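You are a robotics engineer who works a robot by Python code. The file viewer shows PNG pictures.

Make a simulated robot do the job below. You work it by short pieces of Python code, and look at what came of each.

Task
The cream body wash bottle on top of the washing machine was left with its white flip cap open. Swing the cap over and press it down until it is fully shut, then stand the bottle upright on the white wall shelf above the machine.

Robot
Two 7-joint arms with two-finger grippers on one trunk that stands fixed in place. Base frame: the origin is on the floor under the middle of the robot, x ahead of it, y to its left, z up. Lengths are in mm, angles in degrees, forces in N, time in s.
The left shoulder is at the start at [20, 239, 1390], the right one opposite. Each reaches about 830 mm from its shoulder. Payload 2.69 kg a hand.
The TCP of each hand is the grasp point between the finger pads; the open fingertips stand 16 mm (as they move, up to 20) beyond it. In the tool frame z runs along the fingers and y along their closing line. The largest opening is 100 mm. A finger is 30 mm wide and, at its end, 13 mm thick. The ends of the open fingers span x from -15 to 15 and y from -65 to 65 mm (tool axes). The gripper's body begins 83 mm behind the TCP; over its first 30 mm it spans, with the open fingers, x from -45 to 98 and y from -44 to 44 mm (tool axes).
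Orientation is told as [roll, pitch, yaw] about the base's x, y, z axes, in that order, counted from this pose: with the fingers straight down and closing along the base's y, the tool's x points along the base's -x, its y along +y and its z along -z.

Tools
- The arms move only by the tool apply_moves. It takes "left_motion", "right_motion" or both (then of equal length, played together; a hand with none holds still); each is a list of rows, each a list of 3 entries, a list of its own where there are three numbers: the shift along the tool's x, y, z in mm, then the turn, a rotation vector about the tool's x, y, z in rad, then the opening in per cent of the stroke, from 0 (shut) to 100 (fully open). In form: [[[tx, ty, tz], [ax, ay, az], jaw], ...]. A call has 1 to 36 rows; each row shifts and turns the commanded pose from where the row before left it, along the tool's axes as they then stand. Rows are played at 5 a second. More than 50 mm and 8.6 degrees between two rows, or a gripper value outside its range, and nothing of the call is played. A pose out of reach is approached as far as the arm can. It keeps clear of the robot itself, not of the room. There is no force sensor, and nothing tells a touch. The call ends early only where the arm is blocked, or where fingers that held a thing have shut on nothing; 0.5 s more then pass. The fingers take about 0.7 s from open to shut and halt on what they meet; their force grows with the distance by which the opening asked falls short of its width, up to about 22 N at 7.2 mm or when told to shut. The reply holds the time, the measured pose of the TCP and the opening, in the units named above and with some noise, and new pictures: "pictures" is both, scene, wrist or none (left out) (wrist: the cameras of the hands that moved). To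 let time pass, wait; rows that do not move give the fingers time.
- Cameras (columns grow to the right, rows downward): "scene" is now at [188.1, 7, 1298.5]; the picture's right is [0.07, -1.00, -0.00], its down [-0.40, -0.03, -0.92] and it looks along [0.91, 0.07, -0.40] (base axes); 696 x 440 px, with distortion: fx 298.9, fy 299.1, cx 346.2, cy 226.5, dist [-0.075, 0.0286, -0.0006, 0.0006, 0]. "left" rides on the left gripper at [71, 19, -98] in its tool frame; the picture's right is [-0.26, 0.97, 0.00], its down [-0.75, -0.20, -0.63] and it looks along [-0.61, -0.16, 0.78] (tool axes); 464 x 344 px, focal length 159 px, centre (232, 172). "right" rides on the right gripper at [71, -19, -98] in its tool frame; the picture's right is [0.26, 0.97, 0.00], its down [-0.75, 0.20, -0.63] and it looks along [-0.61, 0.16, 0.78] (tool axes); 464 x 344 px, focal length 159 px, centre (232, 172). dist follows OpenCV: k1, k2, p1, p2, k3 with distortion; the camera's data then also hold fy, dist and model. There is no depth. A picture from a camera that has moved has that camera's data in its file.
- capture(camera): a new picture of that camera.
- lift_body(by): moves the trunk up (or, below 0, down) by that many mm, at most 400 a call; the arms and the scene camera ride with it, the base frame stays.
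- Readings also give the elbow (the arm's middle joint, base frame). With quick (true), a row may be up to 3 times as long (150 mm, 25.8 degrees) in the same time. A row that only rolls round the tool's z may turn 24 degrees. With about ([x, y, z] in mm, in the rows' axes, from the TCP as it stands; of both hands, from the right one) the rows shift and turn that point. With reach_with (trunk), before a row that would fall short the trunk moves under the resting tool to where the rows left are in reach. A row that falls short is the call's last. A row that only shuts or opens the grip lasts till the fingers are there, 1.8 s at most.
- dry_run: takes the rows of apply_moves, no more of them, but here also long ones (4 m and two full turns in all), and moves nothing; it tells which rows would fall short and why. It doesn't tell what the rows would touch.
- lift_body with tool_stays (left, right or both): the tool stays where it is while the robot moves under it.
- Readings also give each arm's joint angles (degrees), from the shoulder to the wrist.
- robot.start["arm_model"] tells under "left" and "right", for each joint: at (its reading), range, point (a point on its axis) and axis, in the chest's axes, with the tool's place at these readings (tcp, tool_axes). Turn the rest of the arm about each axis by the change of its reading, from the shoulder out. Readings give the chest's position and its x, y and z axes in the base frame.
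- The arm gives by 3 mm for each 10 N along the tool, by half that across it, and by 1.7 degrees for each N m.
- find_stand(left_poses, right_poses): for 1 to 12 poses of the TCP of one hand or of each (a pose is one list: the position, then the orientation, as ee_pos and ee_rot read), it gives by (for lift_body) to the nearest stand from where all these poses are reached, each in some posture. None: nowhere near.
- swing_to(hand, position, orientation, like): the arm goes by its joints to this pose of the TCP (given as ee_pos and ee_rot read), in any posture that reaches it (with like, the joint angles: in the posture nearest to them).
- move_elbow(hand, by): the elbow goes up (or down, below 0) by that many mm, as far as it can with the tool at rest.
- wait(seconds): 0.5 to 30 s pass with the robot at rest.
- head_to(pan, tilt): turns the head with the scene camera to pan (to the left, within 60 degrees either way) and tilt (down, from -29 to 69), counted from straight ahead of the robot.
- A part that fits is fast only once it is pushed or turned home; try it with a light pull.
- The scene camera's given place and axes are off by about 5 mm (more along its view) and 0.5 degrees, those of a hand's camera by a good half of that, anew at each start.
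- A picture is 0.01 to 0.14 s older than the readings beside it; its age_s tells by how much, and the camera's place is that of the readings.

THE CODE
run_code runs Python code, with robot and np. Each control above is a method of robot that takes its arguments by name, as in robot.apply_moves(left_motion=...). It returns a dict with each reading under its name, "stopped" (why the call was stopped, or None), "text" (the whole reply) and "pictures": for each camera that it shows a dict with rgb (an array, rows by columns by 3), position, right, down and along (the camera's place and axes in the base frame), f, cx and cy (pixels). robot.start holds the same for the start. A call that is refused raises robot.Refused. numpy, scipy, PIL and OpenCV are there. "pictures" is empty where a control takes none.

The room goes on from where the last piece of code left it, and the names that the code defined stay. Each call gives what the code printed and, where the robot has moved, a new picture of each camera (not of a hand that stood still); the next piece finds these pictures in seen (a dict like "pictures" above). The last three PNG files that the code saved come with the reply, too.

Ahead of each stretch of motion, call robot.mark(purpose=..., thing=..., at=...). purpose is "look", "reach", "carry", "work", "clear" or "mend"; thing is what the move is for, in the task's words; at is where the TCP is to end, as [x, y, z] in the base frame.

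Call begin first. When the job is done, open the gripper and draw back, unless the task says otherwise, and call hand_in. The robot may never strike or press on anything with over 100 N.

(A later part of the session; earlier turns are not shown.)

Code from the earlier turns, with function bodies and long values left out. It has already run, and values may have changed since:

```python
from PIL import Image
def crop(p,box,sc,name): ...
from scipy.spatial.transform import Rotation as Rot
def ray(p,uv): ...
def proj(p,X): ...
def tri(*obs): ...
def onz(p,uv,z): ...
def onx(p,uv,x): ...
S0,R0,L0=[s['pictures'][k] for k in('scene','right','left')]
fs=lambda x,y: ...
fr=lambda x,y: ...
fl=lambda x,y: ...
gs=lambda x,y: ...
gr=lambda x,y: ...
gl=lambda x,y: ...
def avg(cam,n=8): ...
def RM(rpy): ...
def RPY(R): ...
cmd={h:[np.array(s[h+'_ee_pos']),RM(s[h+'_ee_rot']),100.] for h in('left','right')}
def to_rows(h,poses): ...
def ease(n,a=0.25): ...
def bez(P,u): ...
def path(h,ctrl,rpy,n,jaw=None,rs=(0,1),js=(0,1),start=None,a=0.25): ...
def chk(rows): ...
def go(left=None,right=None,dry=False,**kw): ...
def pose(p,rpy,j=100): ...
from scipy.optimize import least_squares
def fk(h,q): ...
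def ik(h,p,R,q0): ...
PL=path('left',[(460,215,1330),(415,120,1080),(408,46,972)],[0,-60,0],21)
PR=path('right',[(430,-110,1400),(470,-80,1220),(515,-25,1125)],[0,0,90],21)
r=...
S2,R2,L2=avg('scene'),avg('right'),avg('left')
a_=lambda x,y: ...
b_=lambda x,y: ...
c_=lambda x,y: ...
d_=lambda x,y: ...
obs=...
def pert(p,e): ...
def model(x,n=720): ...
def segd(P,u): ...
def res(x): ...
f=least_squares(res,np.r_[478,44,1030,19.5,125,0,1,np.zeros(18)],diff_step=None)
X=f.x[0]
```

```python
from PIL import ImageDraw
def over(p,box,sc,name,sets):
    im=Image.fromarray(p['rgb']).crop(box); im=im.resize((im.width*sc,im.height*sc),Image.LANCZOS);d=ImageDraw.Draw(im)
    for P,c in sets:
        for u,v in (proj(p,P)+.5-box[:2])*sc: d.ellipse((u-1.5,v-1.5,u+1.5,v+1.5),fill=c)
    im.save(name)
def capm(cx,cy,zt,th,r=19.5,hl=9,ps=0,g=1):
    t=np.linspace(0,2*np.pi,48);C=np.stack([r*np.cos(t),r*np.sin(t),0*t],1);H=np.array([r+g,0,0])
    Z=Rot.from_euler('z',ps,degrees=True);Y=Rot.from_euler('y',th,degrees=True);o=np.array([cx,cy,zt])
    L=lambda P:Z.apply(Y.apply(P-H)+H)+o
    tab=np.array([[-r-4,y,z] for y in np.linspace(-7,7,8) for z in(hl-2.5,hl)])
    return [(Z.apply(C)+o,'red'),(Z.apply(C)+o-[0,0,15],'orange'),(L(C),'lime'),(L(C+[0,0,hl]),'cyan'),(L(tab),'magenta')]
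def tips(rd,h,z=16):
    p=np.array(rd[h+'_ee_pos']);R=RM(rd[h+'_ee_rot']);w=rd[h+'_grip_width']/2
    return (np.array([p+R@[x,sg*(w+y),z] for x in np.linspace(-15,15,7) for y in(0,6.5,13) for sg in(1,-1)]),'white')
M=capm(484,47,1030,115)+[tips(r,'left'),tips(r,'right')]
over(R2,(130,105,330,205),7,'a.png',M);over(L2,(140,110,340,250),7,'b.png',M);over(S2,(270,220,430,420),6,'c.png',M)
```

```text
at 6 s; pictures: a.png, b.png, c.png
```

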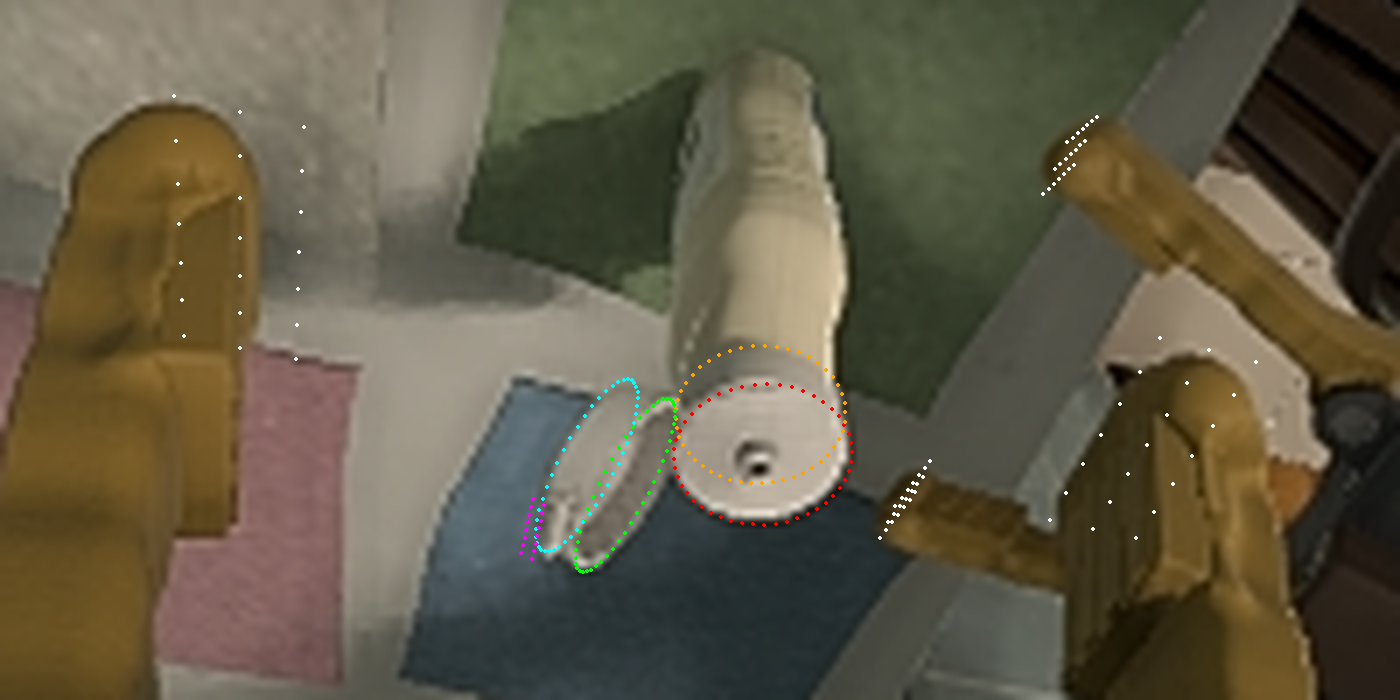

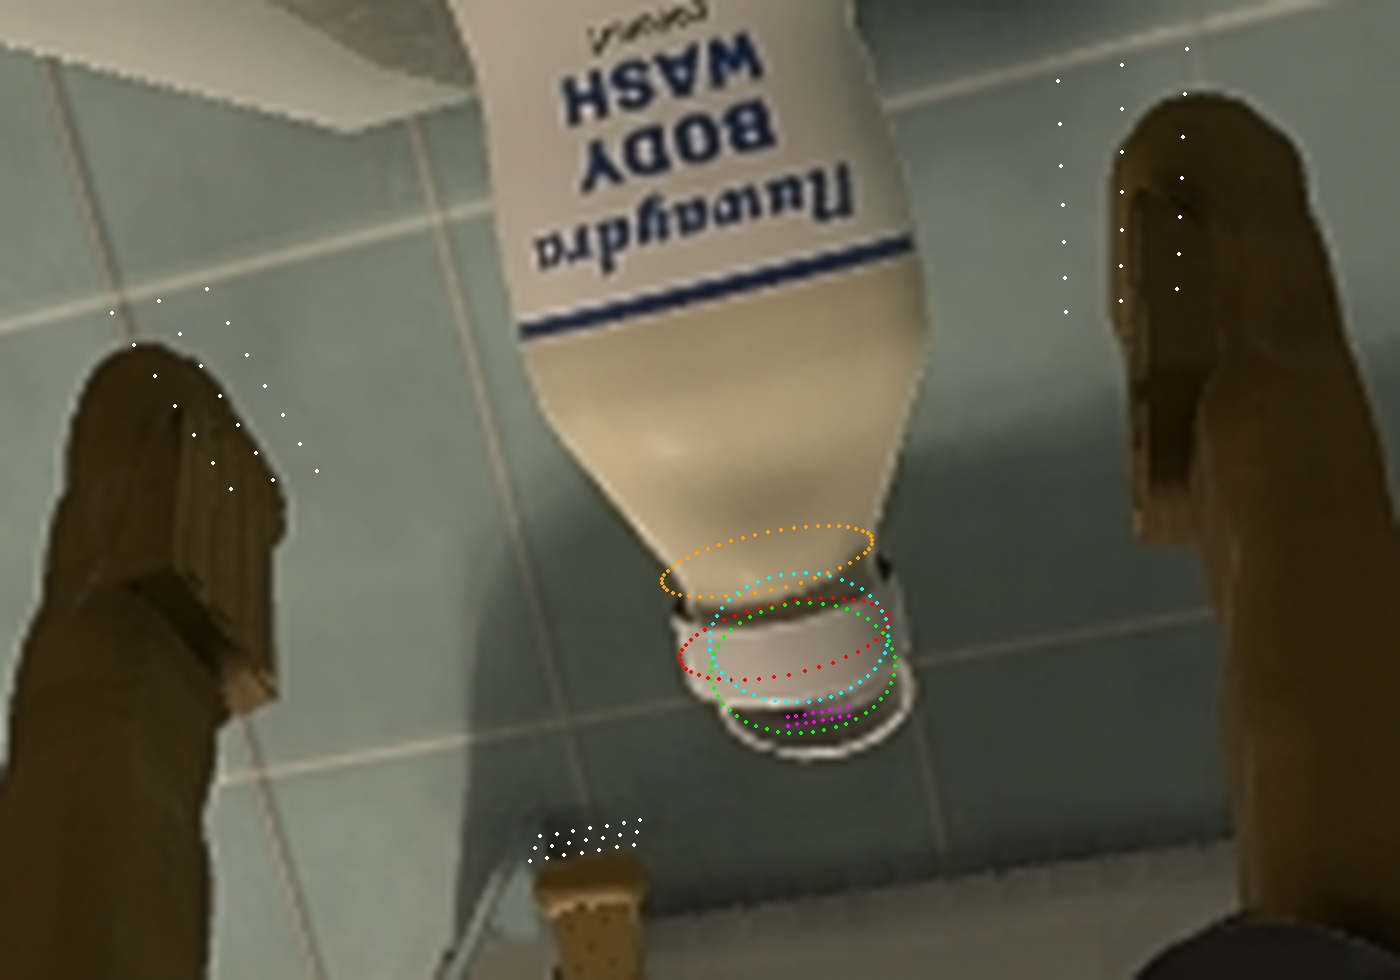

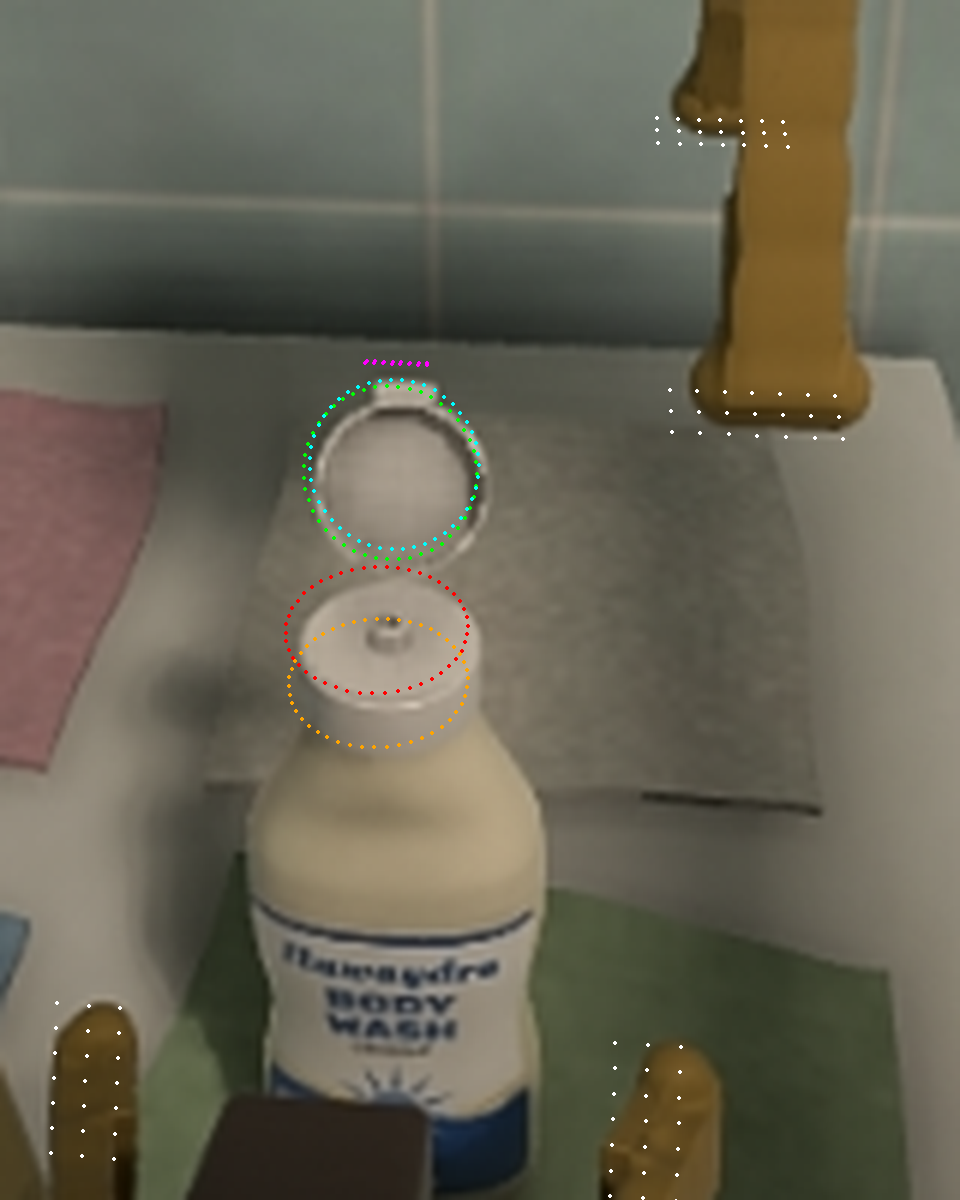

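```python
for h in cmd: cmd[h][0]=np.array(r[h+'_ee_pos']); cmd[h][1]=RM(r[h+'_ee_rot'])
PL=path('left',[(440,47.5,950),(484,47.5,924)],[0,-60,0],8)
PR=path('right',[(560,30,1128),(556,47,1110),(554,47,1064)],[0,0,90],8,jaw=0,js=(0,0.2))
robot.mark(purpose='reach',thing='body wash bottle and its flip cap',at=[484,47.5,924])
r=go(PL,PR)
S3,R3,L3=avg('scene'),avg('right'),avg('left')
M=capm(484,47,1030,115)+[tips(r,'left'),tips(r,'right',18)]
over(R3,(170,105,370,255),6,'a.png',M);over(L3,(100,0,380,344),3,'b.png',M);over(S3,(270,220,430,440),5,'c.png',M)
```

```text
left 8 rows, max (np.float64(13.7), np.float64(0.0))
right 8 rows, max (np.float64(18.9), np.float64(0.1))
clock: 7.8
left_ee_pos: [484.6, 50.0, 923.5]
left_ee_rot: [-0.7, -60.1, 0.7]
left_grip_width: 100.0
left_joint angles: [78.9, -9.5, 23.7, 88.6, -164.1, -76.1, 156.1]
left_elbow: [327.1, 170.5, 1301.9]
right_ee_pos: [554.6, 47.4, 1064.8]
right_ee_rot: [0.3, 0.0, 90.3]
right_grip_width: 0.1
right_joint angles: [91.4, -11.8, 55.3, 43.9, -62.9, -67.2, -40.4]
right_elbow: [331.9, -147.6, 1381.4]
left joints allow a turn about the tool's z of: [40.0, -10.0]
right joints allow a turn about the tool's z of: [220.0, -120.0]
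trunk travel left (down, up): [-617.0, 73.0]
chest position: [23.7, -0.5, 1388.5]
chest axes: [[0.9998, -0.0002, -0.0174], [0.0002, 1.0, 0.0], [0.0174, 0.0, 0.9998]]
head pan, tilt: [4.2, 22.8]
left meas-cmd [ 0.6  2.5 -0.5] [-0.3 -0.1  0.1]
right meas-cmd [0.6 0.4 0.8] [-0.   0.3  0.3]
at 8 s; pictures: scene, right, left, a.png, b.png, c.png
```

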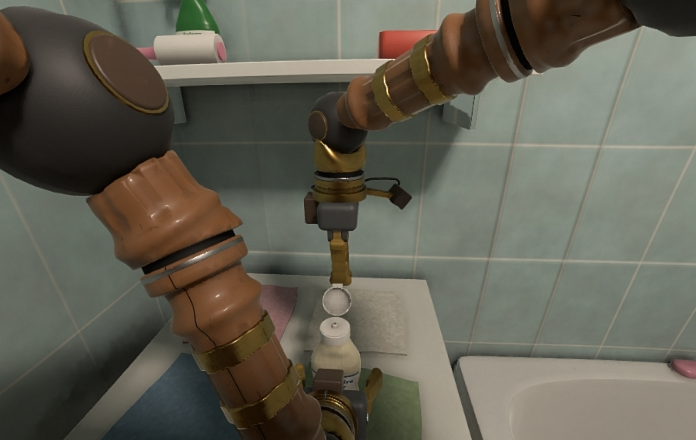

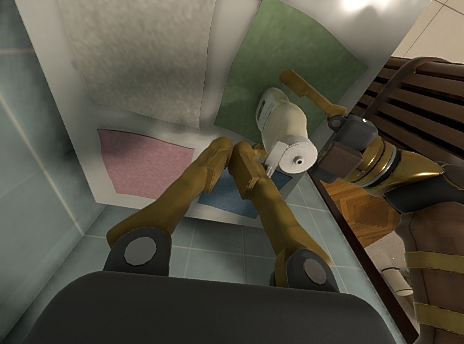

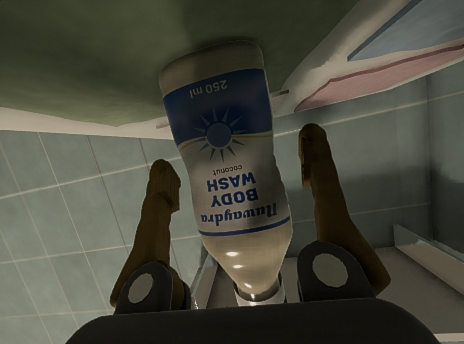

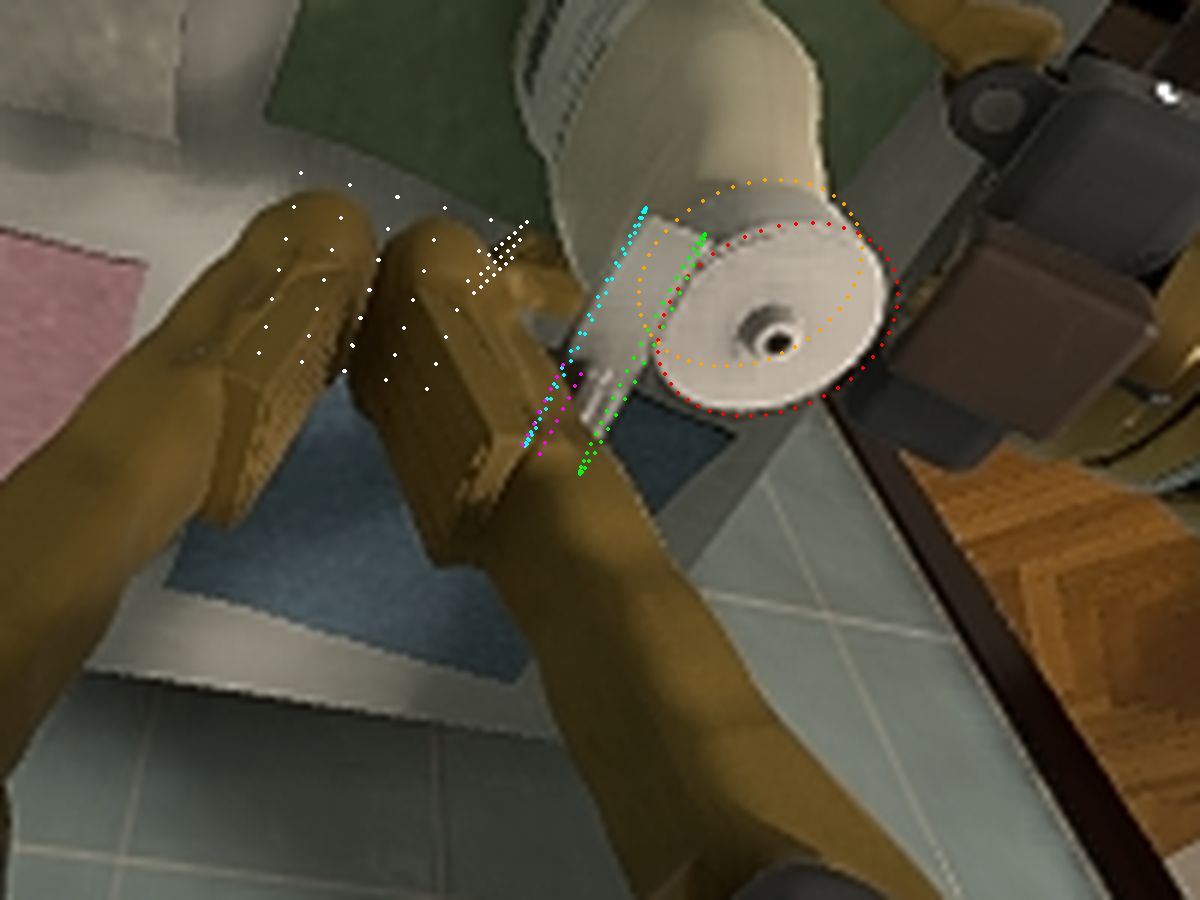

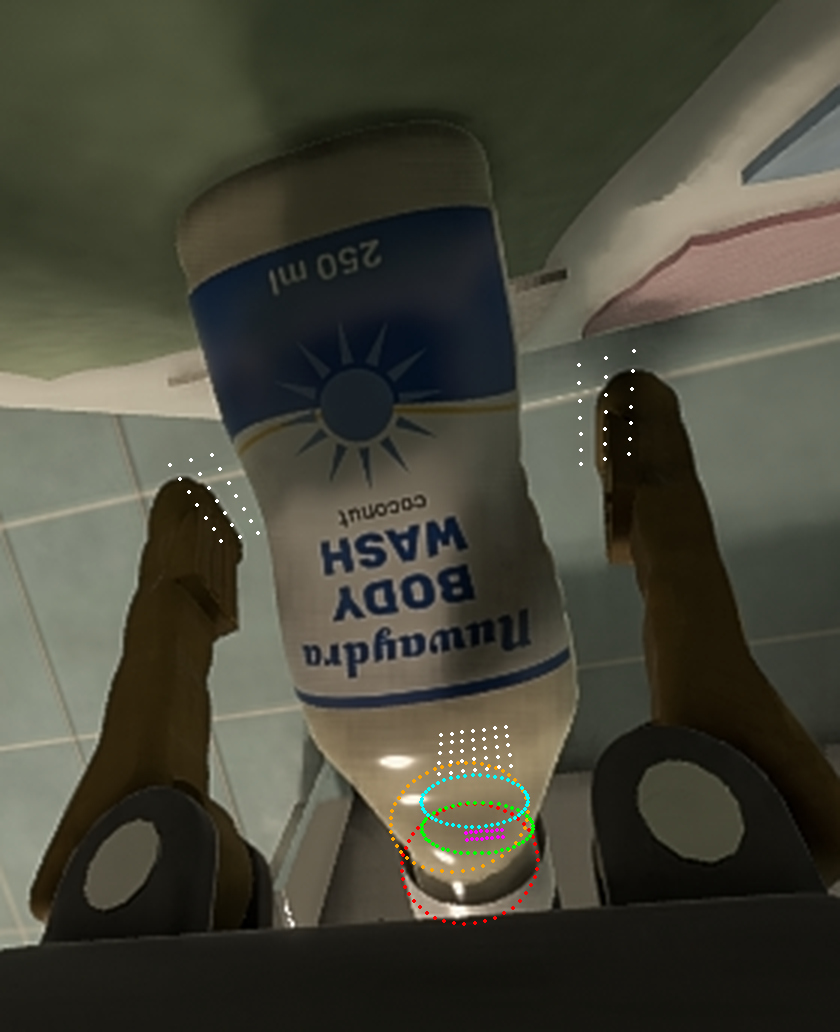

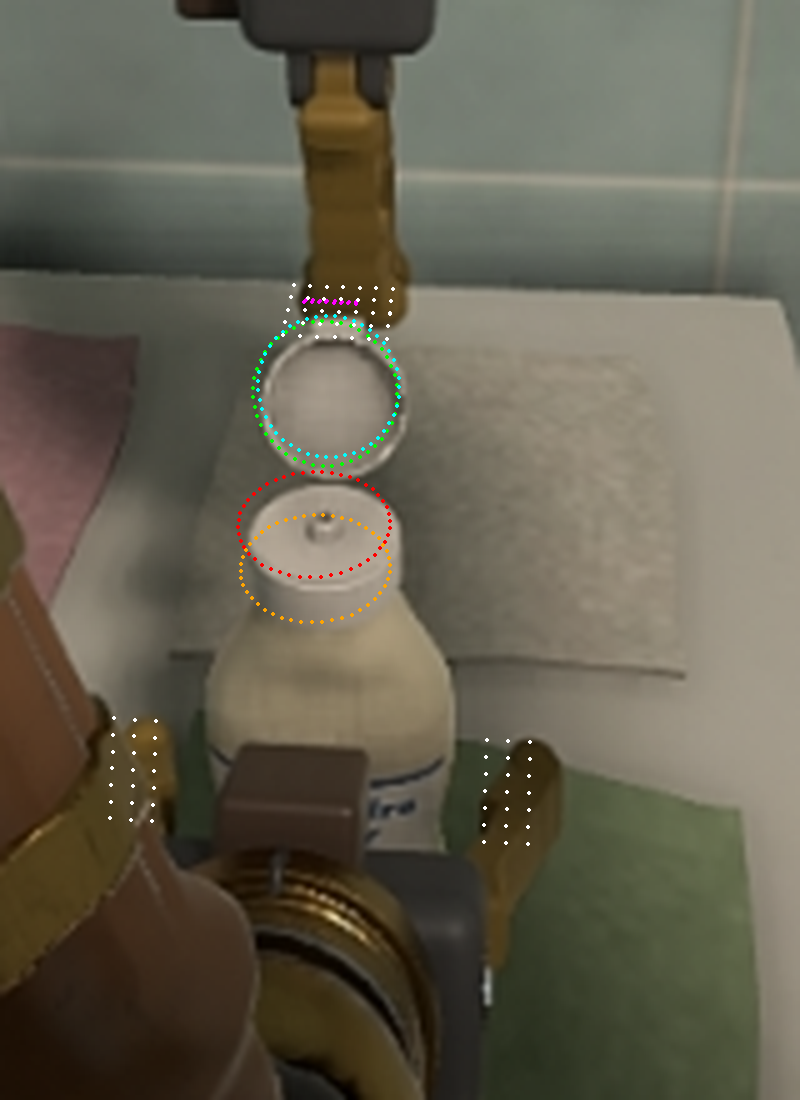

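```python
e_=lambda x,y:np.array((100+x/3-.5,y/3-.5))
print([onx(L3,e_(*u),484) for u in[(238,590),(272,565),(530,505),(603,480)]])
robot.mark(purpose='reach',thing='body wash bottle',at=[484,47,924])
p=cmd['left'][0]+[0,-3,0];R=Rot.from_euler('x',0.3,degrees=True).as_matrix()@cmd['left'][1]
r=go(left=[(p,R,80),(p,R,0)])
S4,R4,L4=avg('scene'),avg('right'),avg('left')
M=capm(484,47,1030,115)
over(R4,(200,55,400,205),6,'a.png',M)
```

```text
[array([4.840e+02, 5.000e-01, 9.407e+02]), array([484. ,  12.1, 935.6]), array([484. ,  81.7, 933. ]), array([484. ,  99.4, 930.5])]
left 2 rows, max (np.float64(3.0), np.float64(0.3))
clock: 8.9
left_ee_pos: [485.6, 46.9, 924.3]
left_ee_rot: [0.5, -60.0, -0.4]
left_grip_width: 64.1
left_joint angles: [78.9, -10.0, 23.8, 88.3, -163.3, -76.0, 155.2]
left_elbow: [325.3, 172.3, 1303.9]
right_ee_pos: [554.9, 47.2, 1065.0]
right_ee_rot: [0.2, 0.0, 90.2]
right_grip_width: 0.1
right_joint angles: [91.5, -11.7, 55.3, 44.0, -62.9, -67.1, -40.3]
right_elbow: [331.4, -148.7, 1382.1]
left joints allow a turn about the tool's z of: [30.0, -20.0]
trunk travel left (down, up): [-617.0, 73.0]
chest position: [23.7, -0.4, 1388.5]
chest axes: [[0.9998, -0.0001, -0.0174], [0.0001, 1.0, -0.0001], [0.0174, 0.0001, 0.9998]]
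head pan, tilt: [4.2, 22.8]
left meas-cmd [1.6 2.4 0.3] [-0.1 -0.   0. ]
right meas-cmd [0.9 0.2 1. ] [-0.   0.2  0.2]
at 9 s; pictures: scene, left, a.png
```

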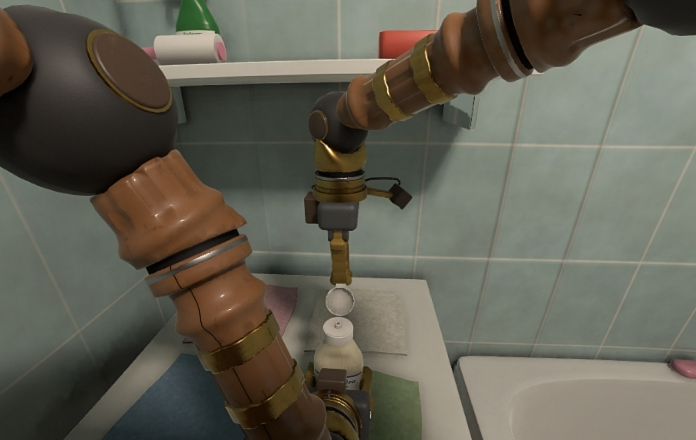

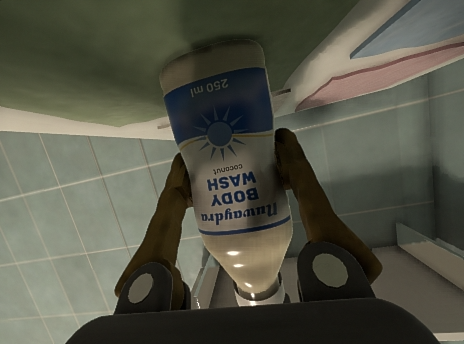

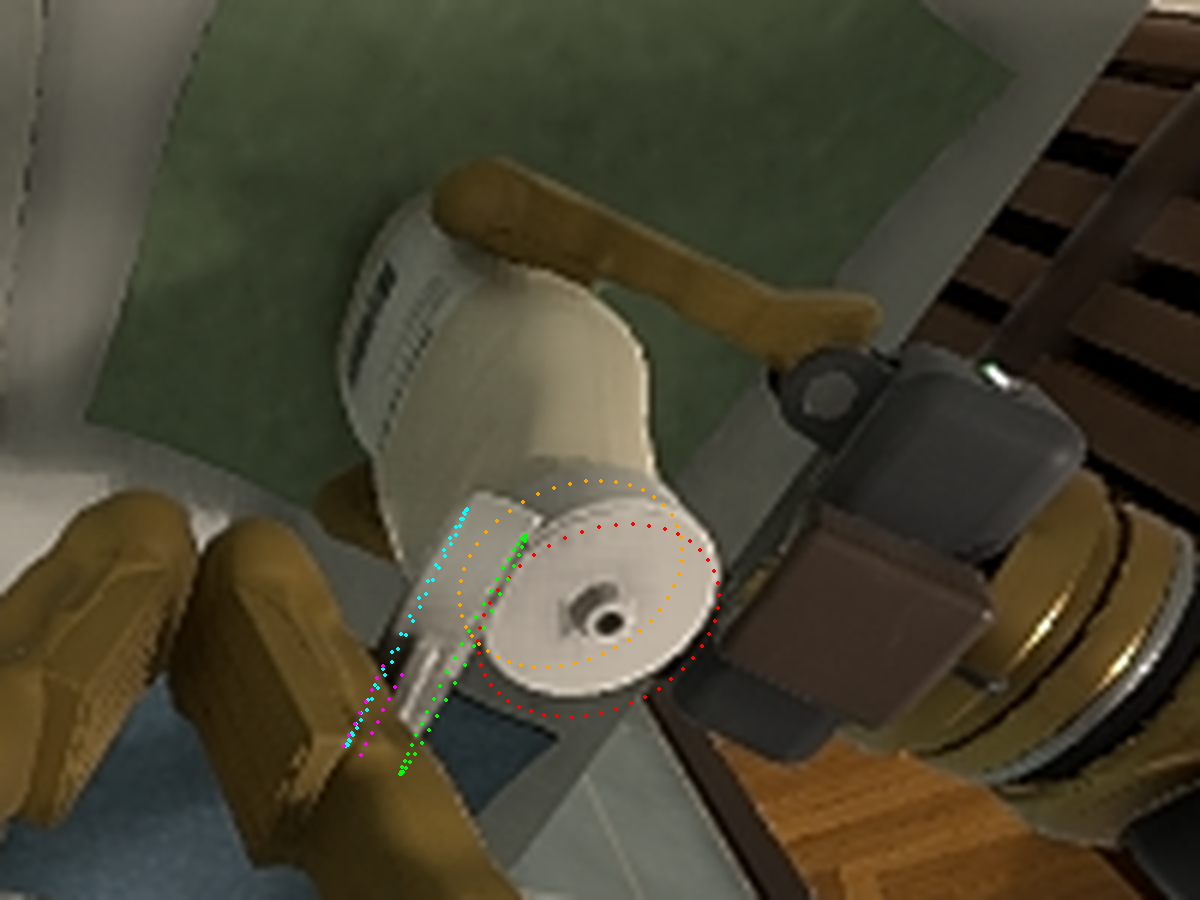

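```python
print(onz(R3,(170+778/6-.5,105+343/6-.5),1035),onz(R4,(200+608/6-.5,55+622/6-.5),1035))
print(tri((R3,(170+778/6-.5,105+343/6-.5)),(R2,a_(521,802))))
Hx,Hz,yb=505.3,1030.,43.5
def tcp_for(th,rho):
    t=np.radians(th);c=np.array([Hx,Hz])+rho*np.array([-np.cos(t),np.sin(t)])+16*np.array([np.sin(t),np.cos(t)])
    return np.array([c[0]+7,yb,c[1]+11])
W=np.array([cmd['right'][0]]+[tcp_for(t,np.interp(t,[10,115],[30,32])) for t in np.linspace(112,12,30)])
Ls=np.r_[0,np.cumsum(np.linalg.norm(np.diff(W,axis=0),axis=1))]
u=ease(11,0.2)
PR=[(np.array([np.interp(a*Ls[-1],Ls,W[:,k]) for k in range(3)]),cmd['right'][1],0) for a in u]
print([p[0].round(1).tolist() for p in PR])
robot.mark(purpose='work',thing='white flip cap',at=PR[-1][0].round(1).tolist())
r=go(right=PR)
S5,R5,L5=avg('scene'),avg('right'),avg('left')
M=capm(484.8,yb,1030,12)
over(R5,(170,70,300,200),8,'a.png',M);crop(S5,(300,280,380,370),10,'b.png')
```

```text
[ 485.4   47.1 1035. ] [ 486.1   42.8 1035. ]
(array([ 484.8,   47.4, 1033.8]), [[-0.1, -0.3], [0.0, 0.2]])
[[551.3, 46.4, 1064.1], [544.5, 44.8, 1064.4], [537.4, 43.5, 1066.3], [531.0, 43.5, 1071.1], [523.7, 43.5, 1074.3], [515.9, 43.5, 1075.8], [508.0, 43.5, 1075.5], [500.3, 43.5, 1073.4], [493.3, 43.5, 1069.6], [488.1, 43.5, 1065.0], [486.2, 43.5, 1062.9]]
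right 11 rows, max (np.float64(8.0), np.float64(0.0))
clock: 11.5
left_ee_pos: [485.3, 47.0, 924.0]
left_ee_rot: [0.3, -60.1, -0.3]
left_grip_width: 64.1
left_joint angles: [78.8, -10.0, 23.8, 88.2, -163.4, -76.0, 155.3]
left_elbow: [325.3, 172.3, 1303.9]
right_ee_pos: [486.0, 45.1, 1063.5]
right_ee_rot: [0.1, -0.2, 90.0]
right_grip_width: 0.1
right_joint angles: [98.9, -5.4, 53.2, 71.1, -67.2, -58.1, -22.9]
right_elbow: [337.5, -182.5, 1423.0]
right joints allow a turn about the tool's z of: [190.0, -140.0]
trunk travel left (down, up): [-617.0, 73.0]
chest position: [23.5, -0.2, 1388.6]
chest axes: [[0.9999, -0.0001, -0.0173], [0.0001, 1.0, -0.0002], [0.0173, 0.0002, 0.9999]]
head pan, tilt: [4.2, 22.8]
left meas-cmd [1.3 2.5 0. ] [-0.2 -0.1 -0. ]
right meas-cmd [-0.2  1.6  0.6] [0.2 0.1 0. ]
at 12 s; pictures: scene, right, a.png, b.png
```

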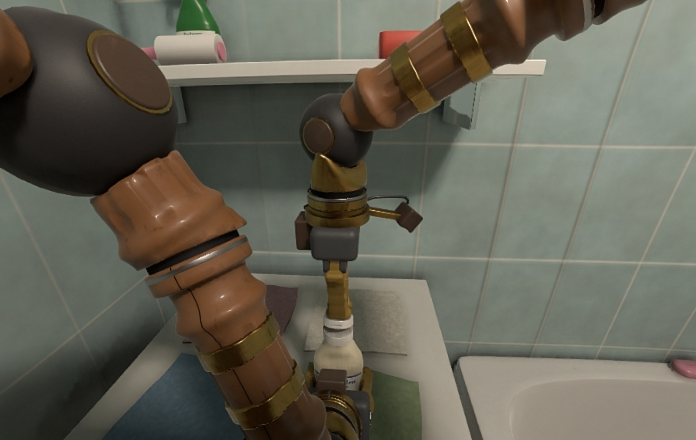

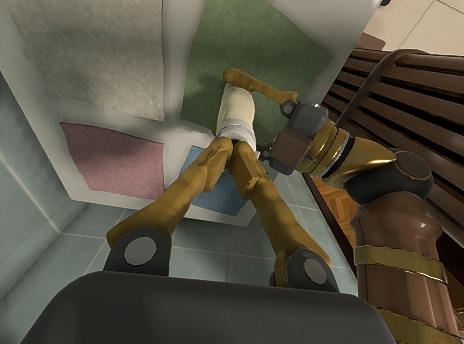

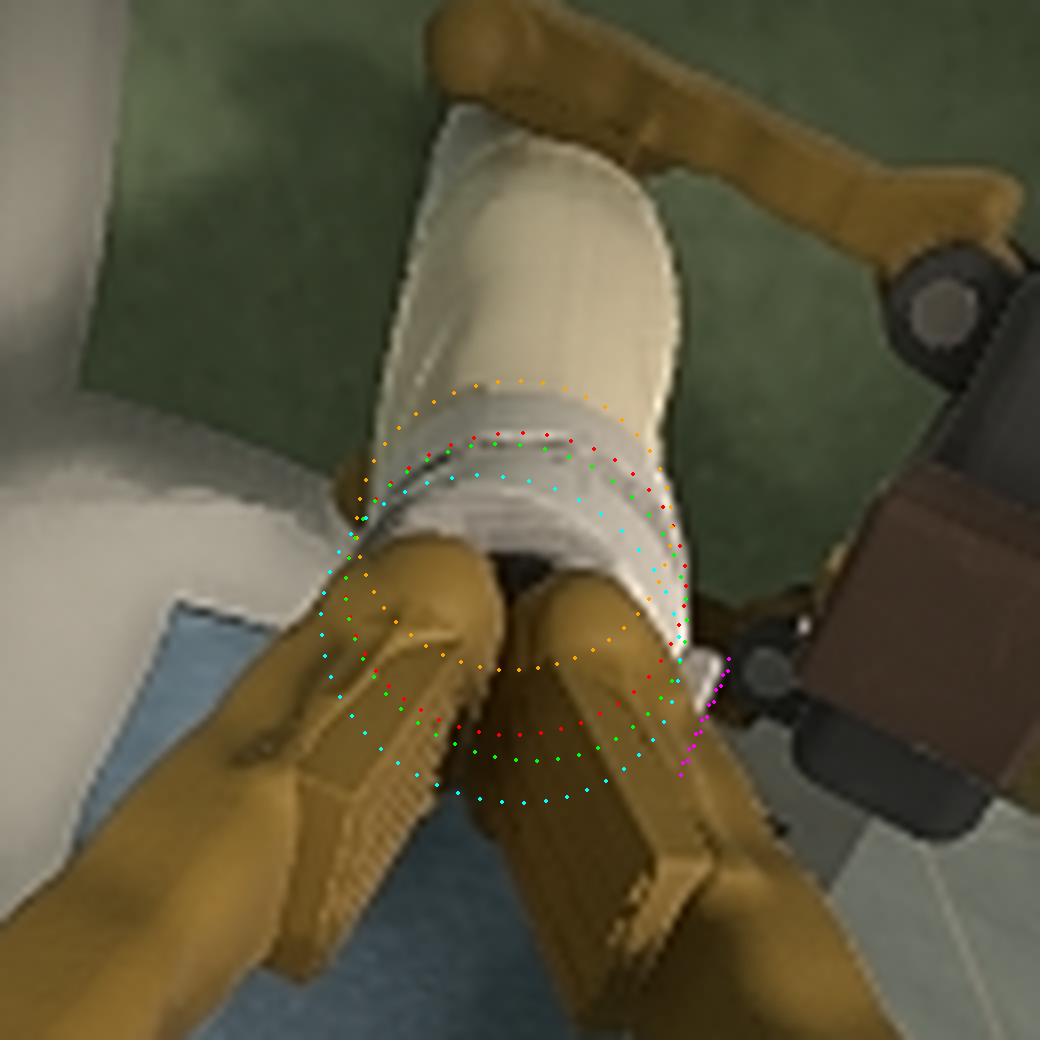

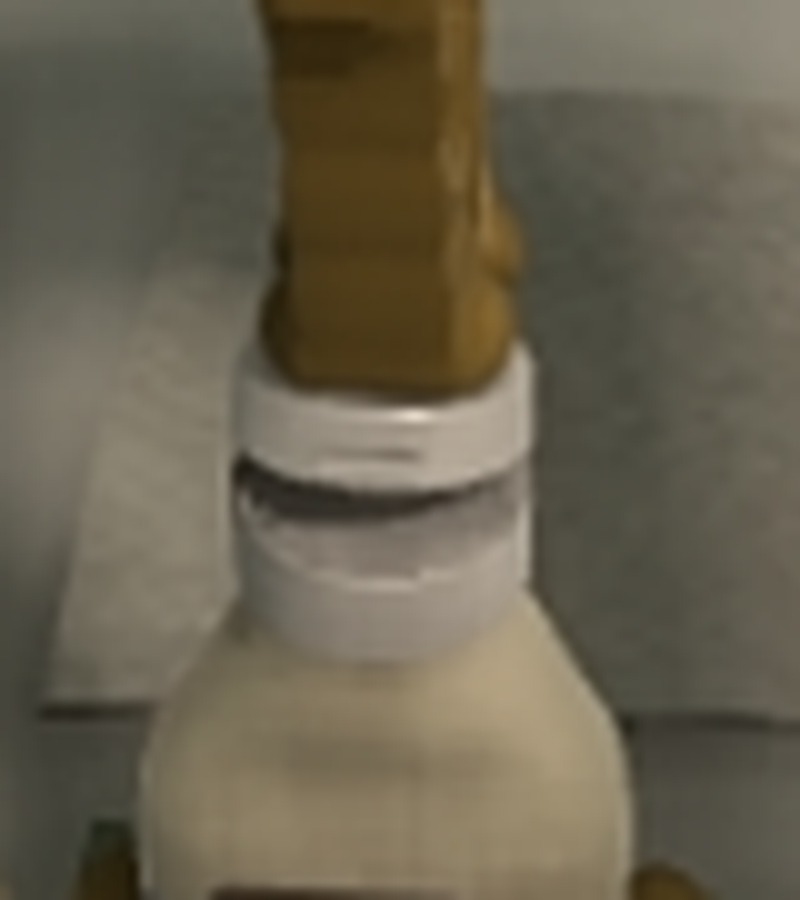

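```python
PR=path('right',[(482,42.5,1058),(482,42.5,1052),(482,42.5,1044.5)],None,6)
robot.mark(purpose='work',thing='white flip cap',at=[482,43.5,1052])
r=go(right=PR)
S6,R6,L6=avg('scene'),avg('right'),avg('left')
crop(R6,(170,70,300,200),8,'a.png');crop(S6,(300,280,380,370),10,'b.png');crop(L6,(100,0,380,344),3,'c.png')
```

```text
right 6 rows, max (np.float64(3.9), np.float64(0.0))
clock: 13.0
left_ee_pos: [483.9, 45.7, 926.0]
left_ee_rot: [0.5, -60.0, -0.4]
left_grip_width: 64.1
left_joint angles: [78.7, -10.1, 23.7, 87.9, -163.4, -75.7, 155.2]
left_elbow: [324.0, 170.7, 1301.7]
right_ee_pos: [481.4, 44.4, 1052.0]
right_ee_rot: [0.1, -0.5, 90.1]
right_grip_width: 0.1
right_joint angles: [98.2, -5.7, 52.2, 71.6, -67.7, -56.5, -22.1]
right_elbow: [338.9, -184.1, 1416.2]
right joints allow a turn about the tool's z of: [190.0, -140.0]
trunk travel left (down, up): [-617.0, 73.0]
chest position: [23.9, -0.2, 1388.9]
chest axes: [[0.9999, 0.0, -0.0163], [0.0, 1.0, 0.0], [0.0163, 0.0, 0.9999]]
head pan, tilt: [4.2, 22.8]
left meas-cmd [-0.1  1.2  2. ] [-0.1 -0.   0. ]
right meas-cmd [-0.6  1.9  7.5] [0.5 0.1 0.1]
at 13 s; pictures: scene, right, a.png, b.png, c.png
```

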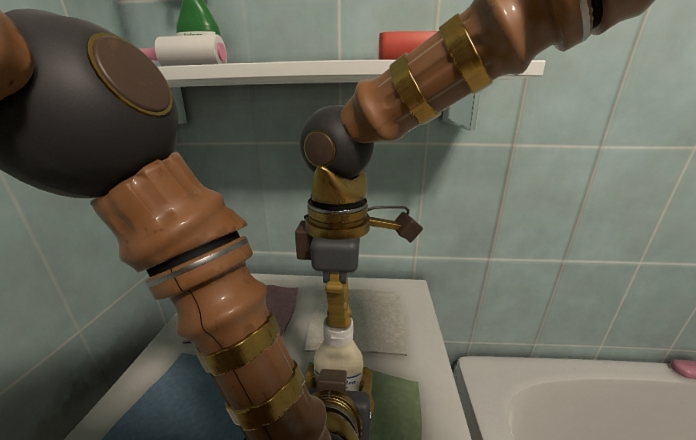

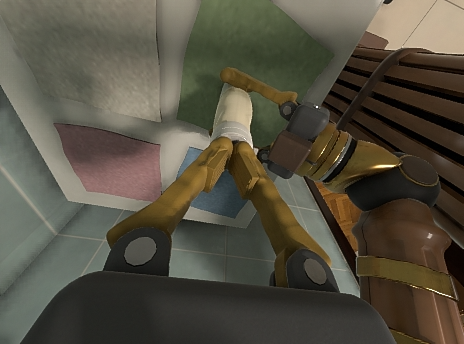

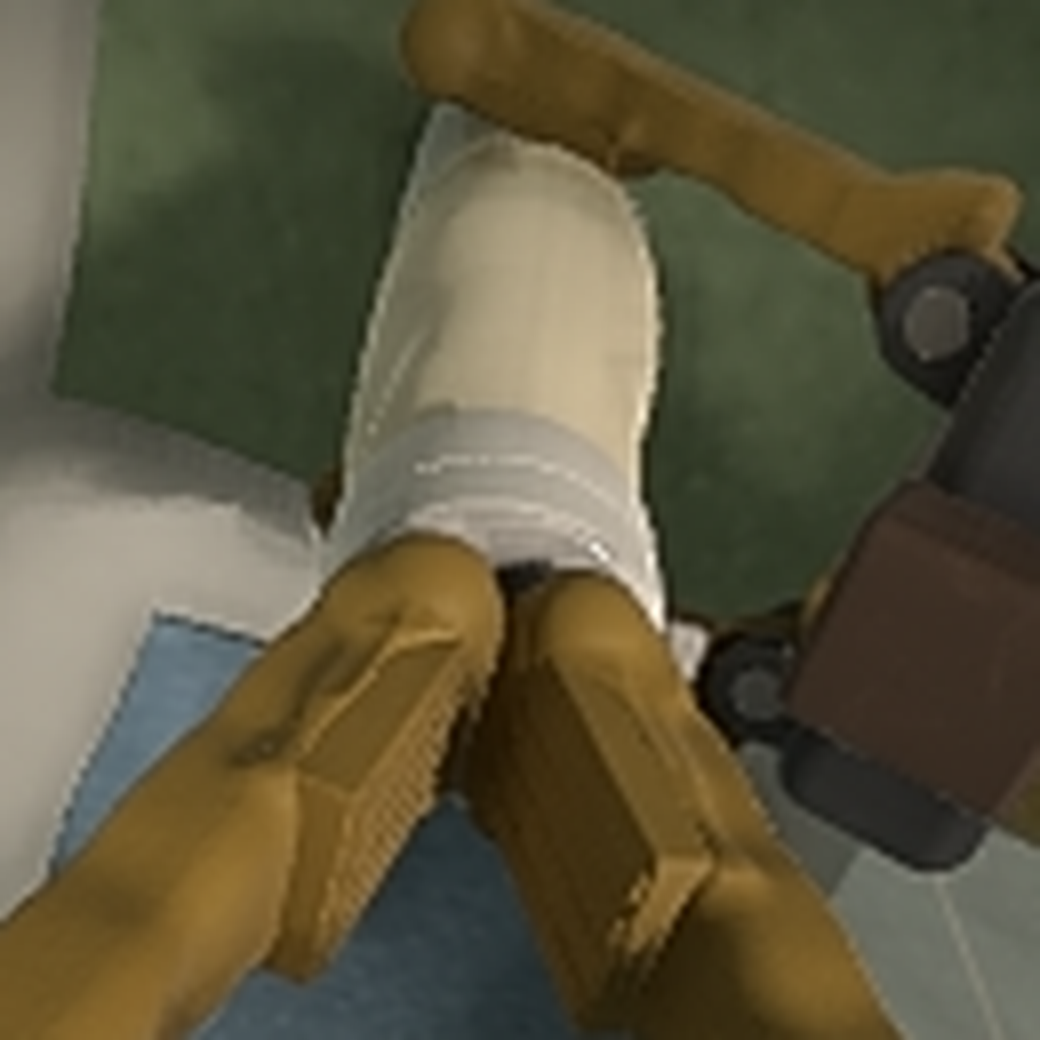

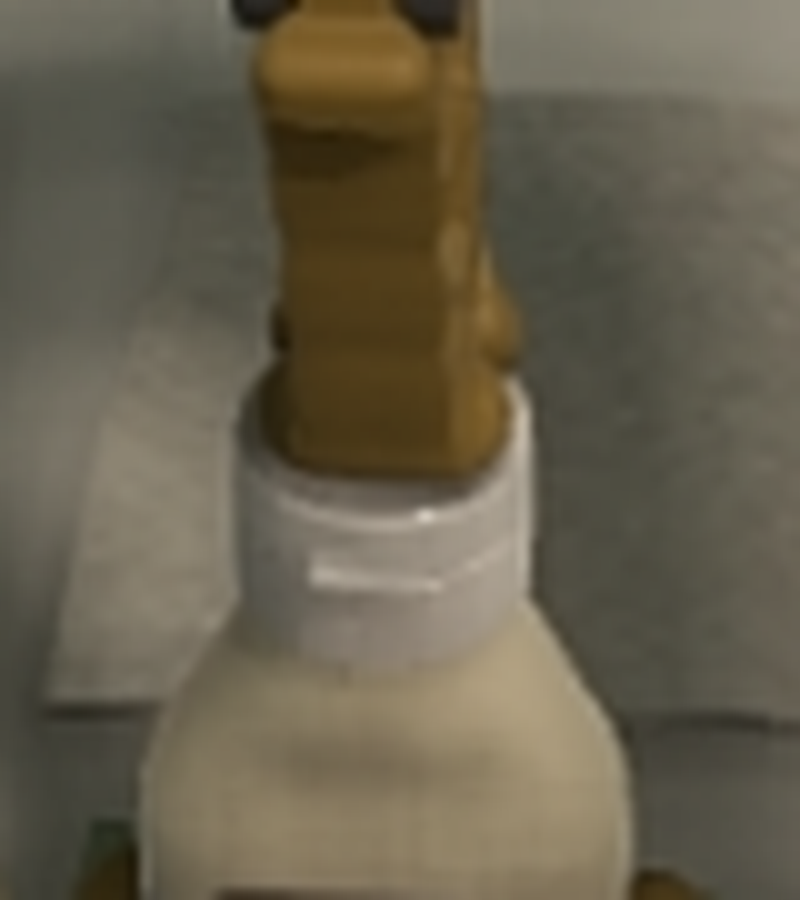

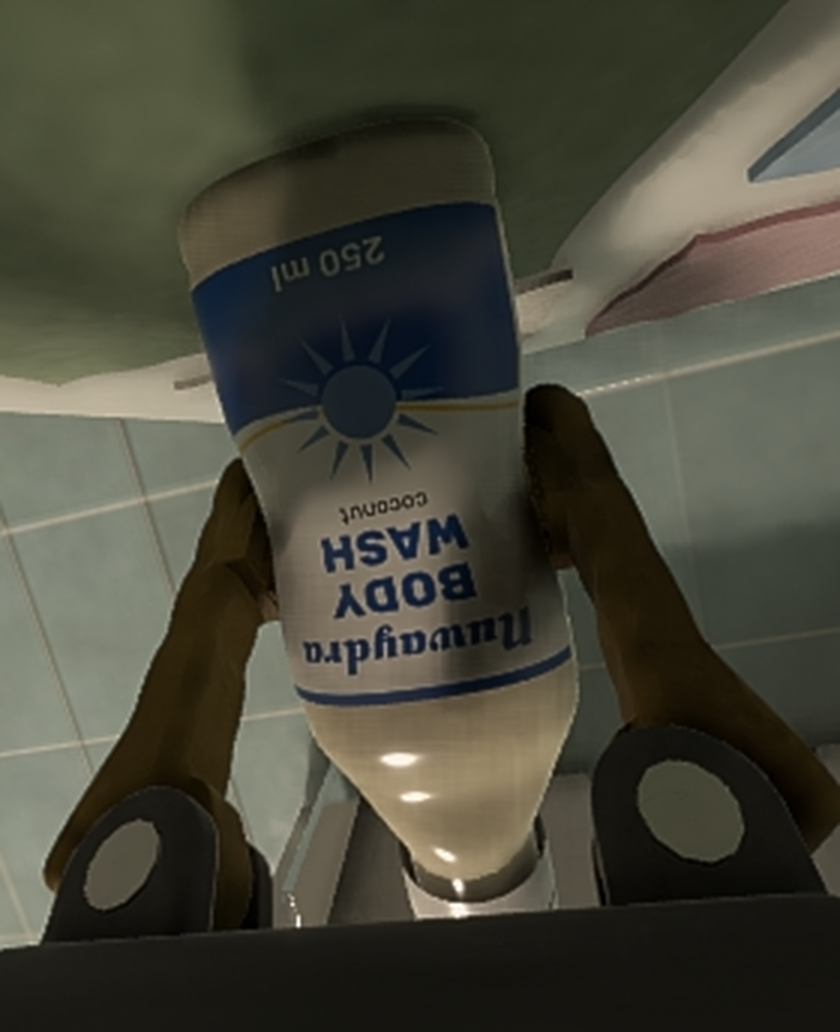

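```python
S6,R6=avg('scene',16),avg('right',16)
def enh(p,box,sc,lo=70,hi=230):
    a=np.clip((p['rgb'].astype(float)-lo)/(hi-lo),0,1)*255
    im=Image.fromarray(a.astype(np.uint8)).crop(box);return im.resize((im.width*sc,im.height*sc),Image.BICUBIC)
ims=[enh(p,(318,308,360,352),12) for p in(S4,S5,S6)]
o=Image.new('RGB',(sum(i.width for i in ims),ims[0].height));x=0
for i in ims:o.paste(i,(x,0));x+=i.width
o.save('a.png')
enh(R6,(203,112,265,162),18,90,240).save('b.png')
over(R6,(203,112,265,162),18,'c.png',capm(485.3,43.5,1030,0,r=19.2,hl=9.5))
for p in(S4,S5,S6): print(p['rgb'][316:350,337:340].mean((1,2)).round().astype(int).tolist())
```

```text
[75, 147, 154, 150, 150, 151, 125, 89, 128, 160, 138, 134, 137, 154, 159, 160, 162, 164, 164, 165, 144, 174, 143, 138, 136, 134, 131, 130, 128, 124, 117, 121, 120, 122]
[52, 54, 46, 59, 95, 172, 150, 148, 144, 116, 153, 153, 133, 73, 50, 57, 93, 108, 113, 117, 116, 129, 160, 138, 135, 134, 131, 131, 128, 127, 109, 112, 114, 122]
[56, 57, 55, 53, 53, 52, 50, 50, 51, 54, 53, 48, 73, 89, 98, 126, 159, 138, 135, 134, 133, 145, 147, 124, 118, 120, 123, 124, 125, 125, 126, 122, 121, 125]
at 13 s; pictures: a.png, b.png, c.png
```

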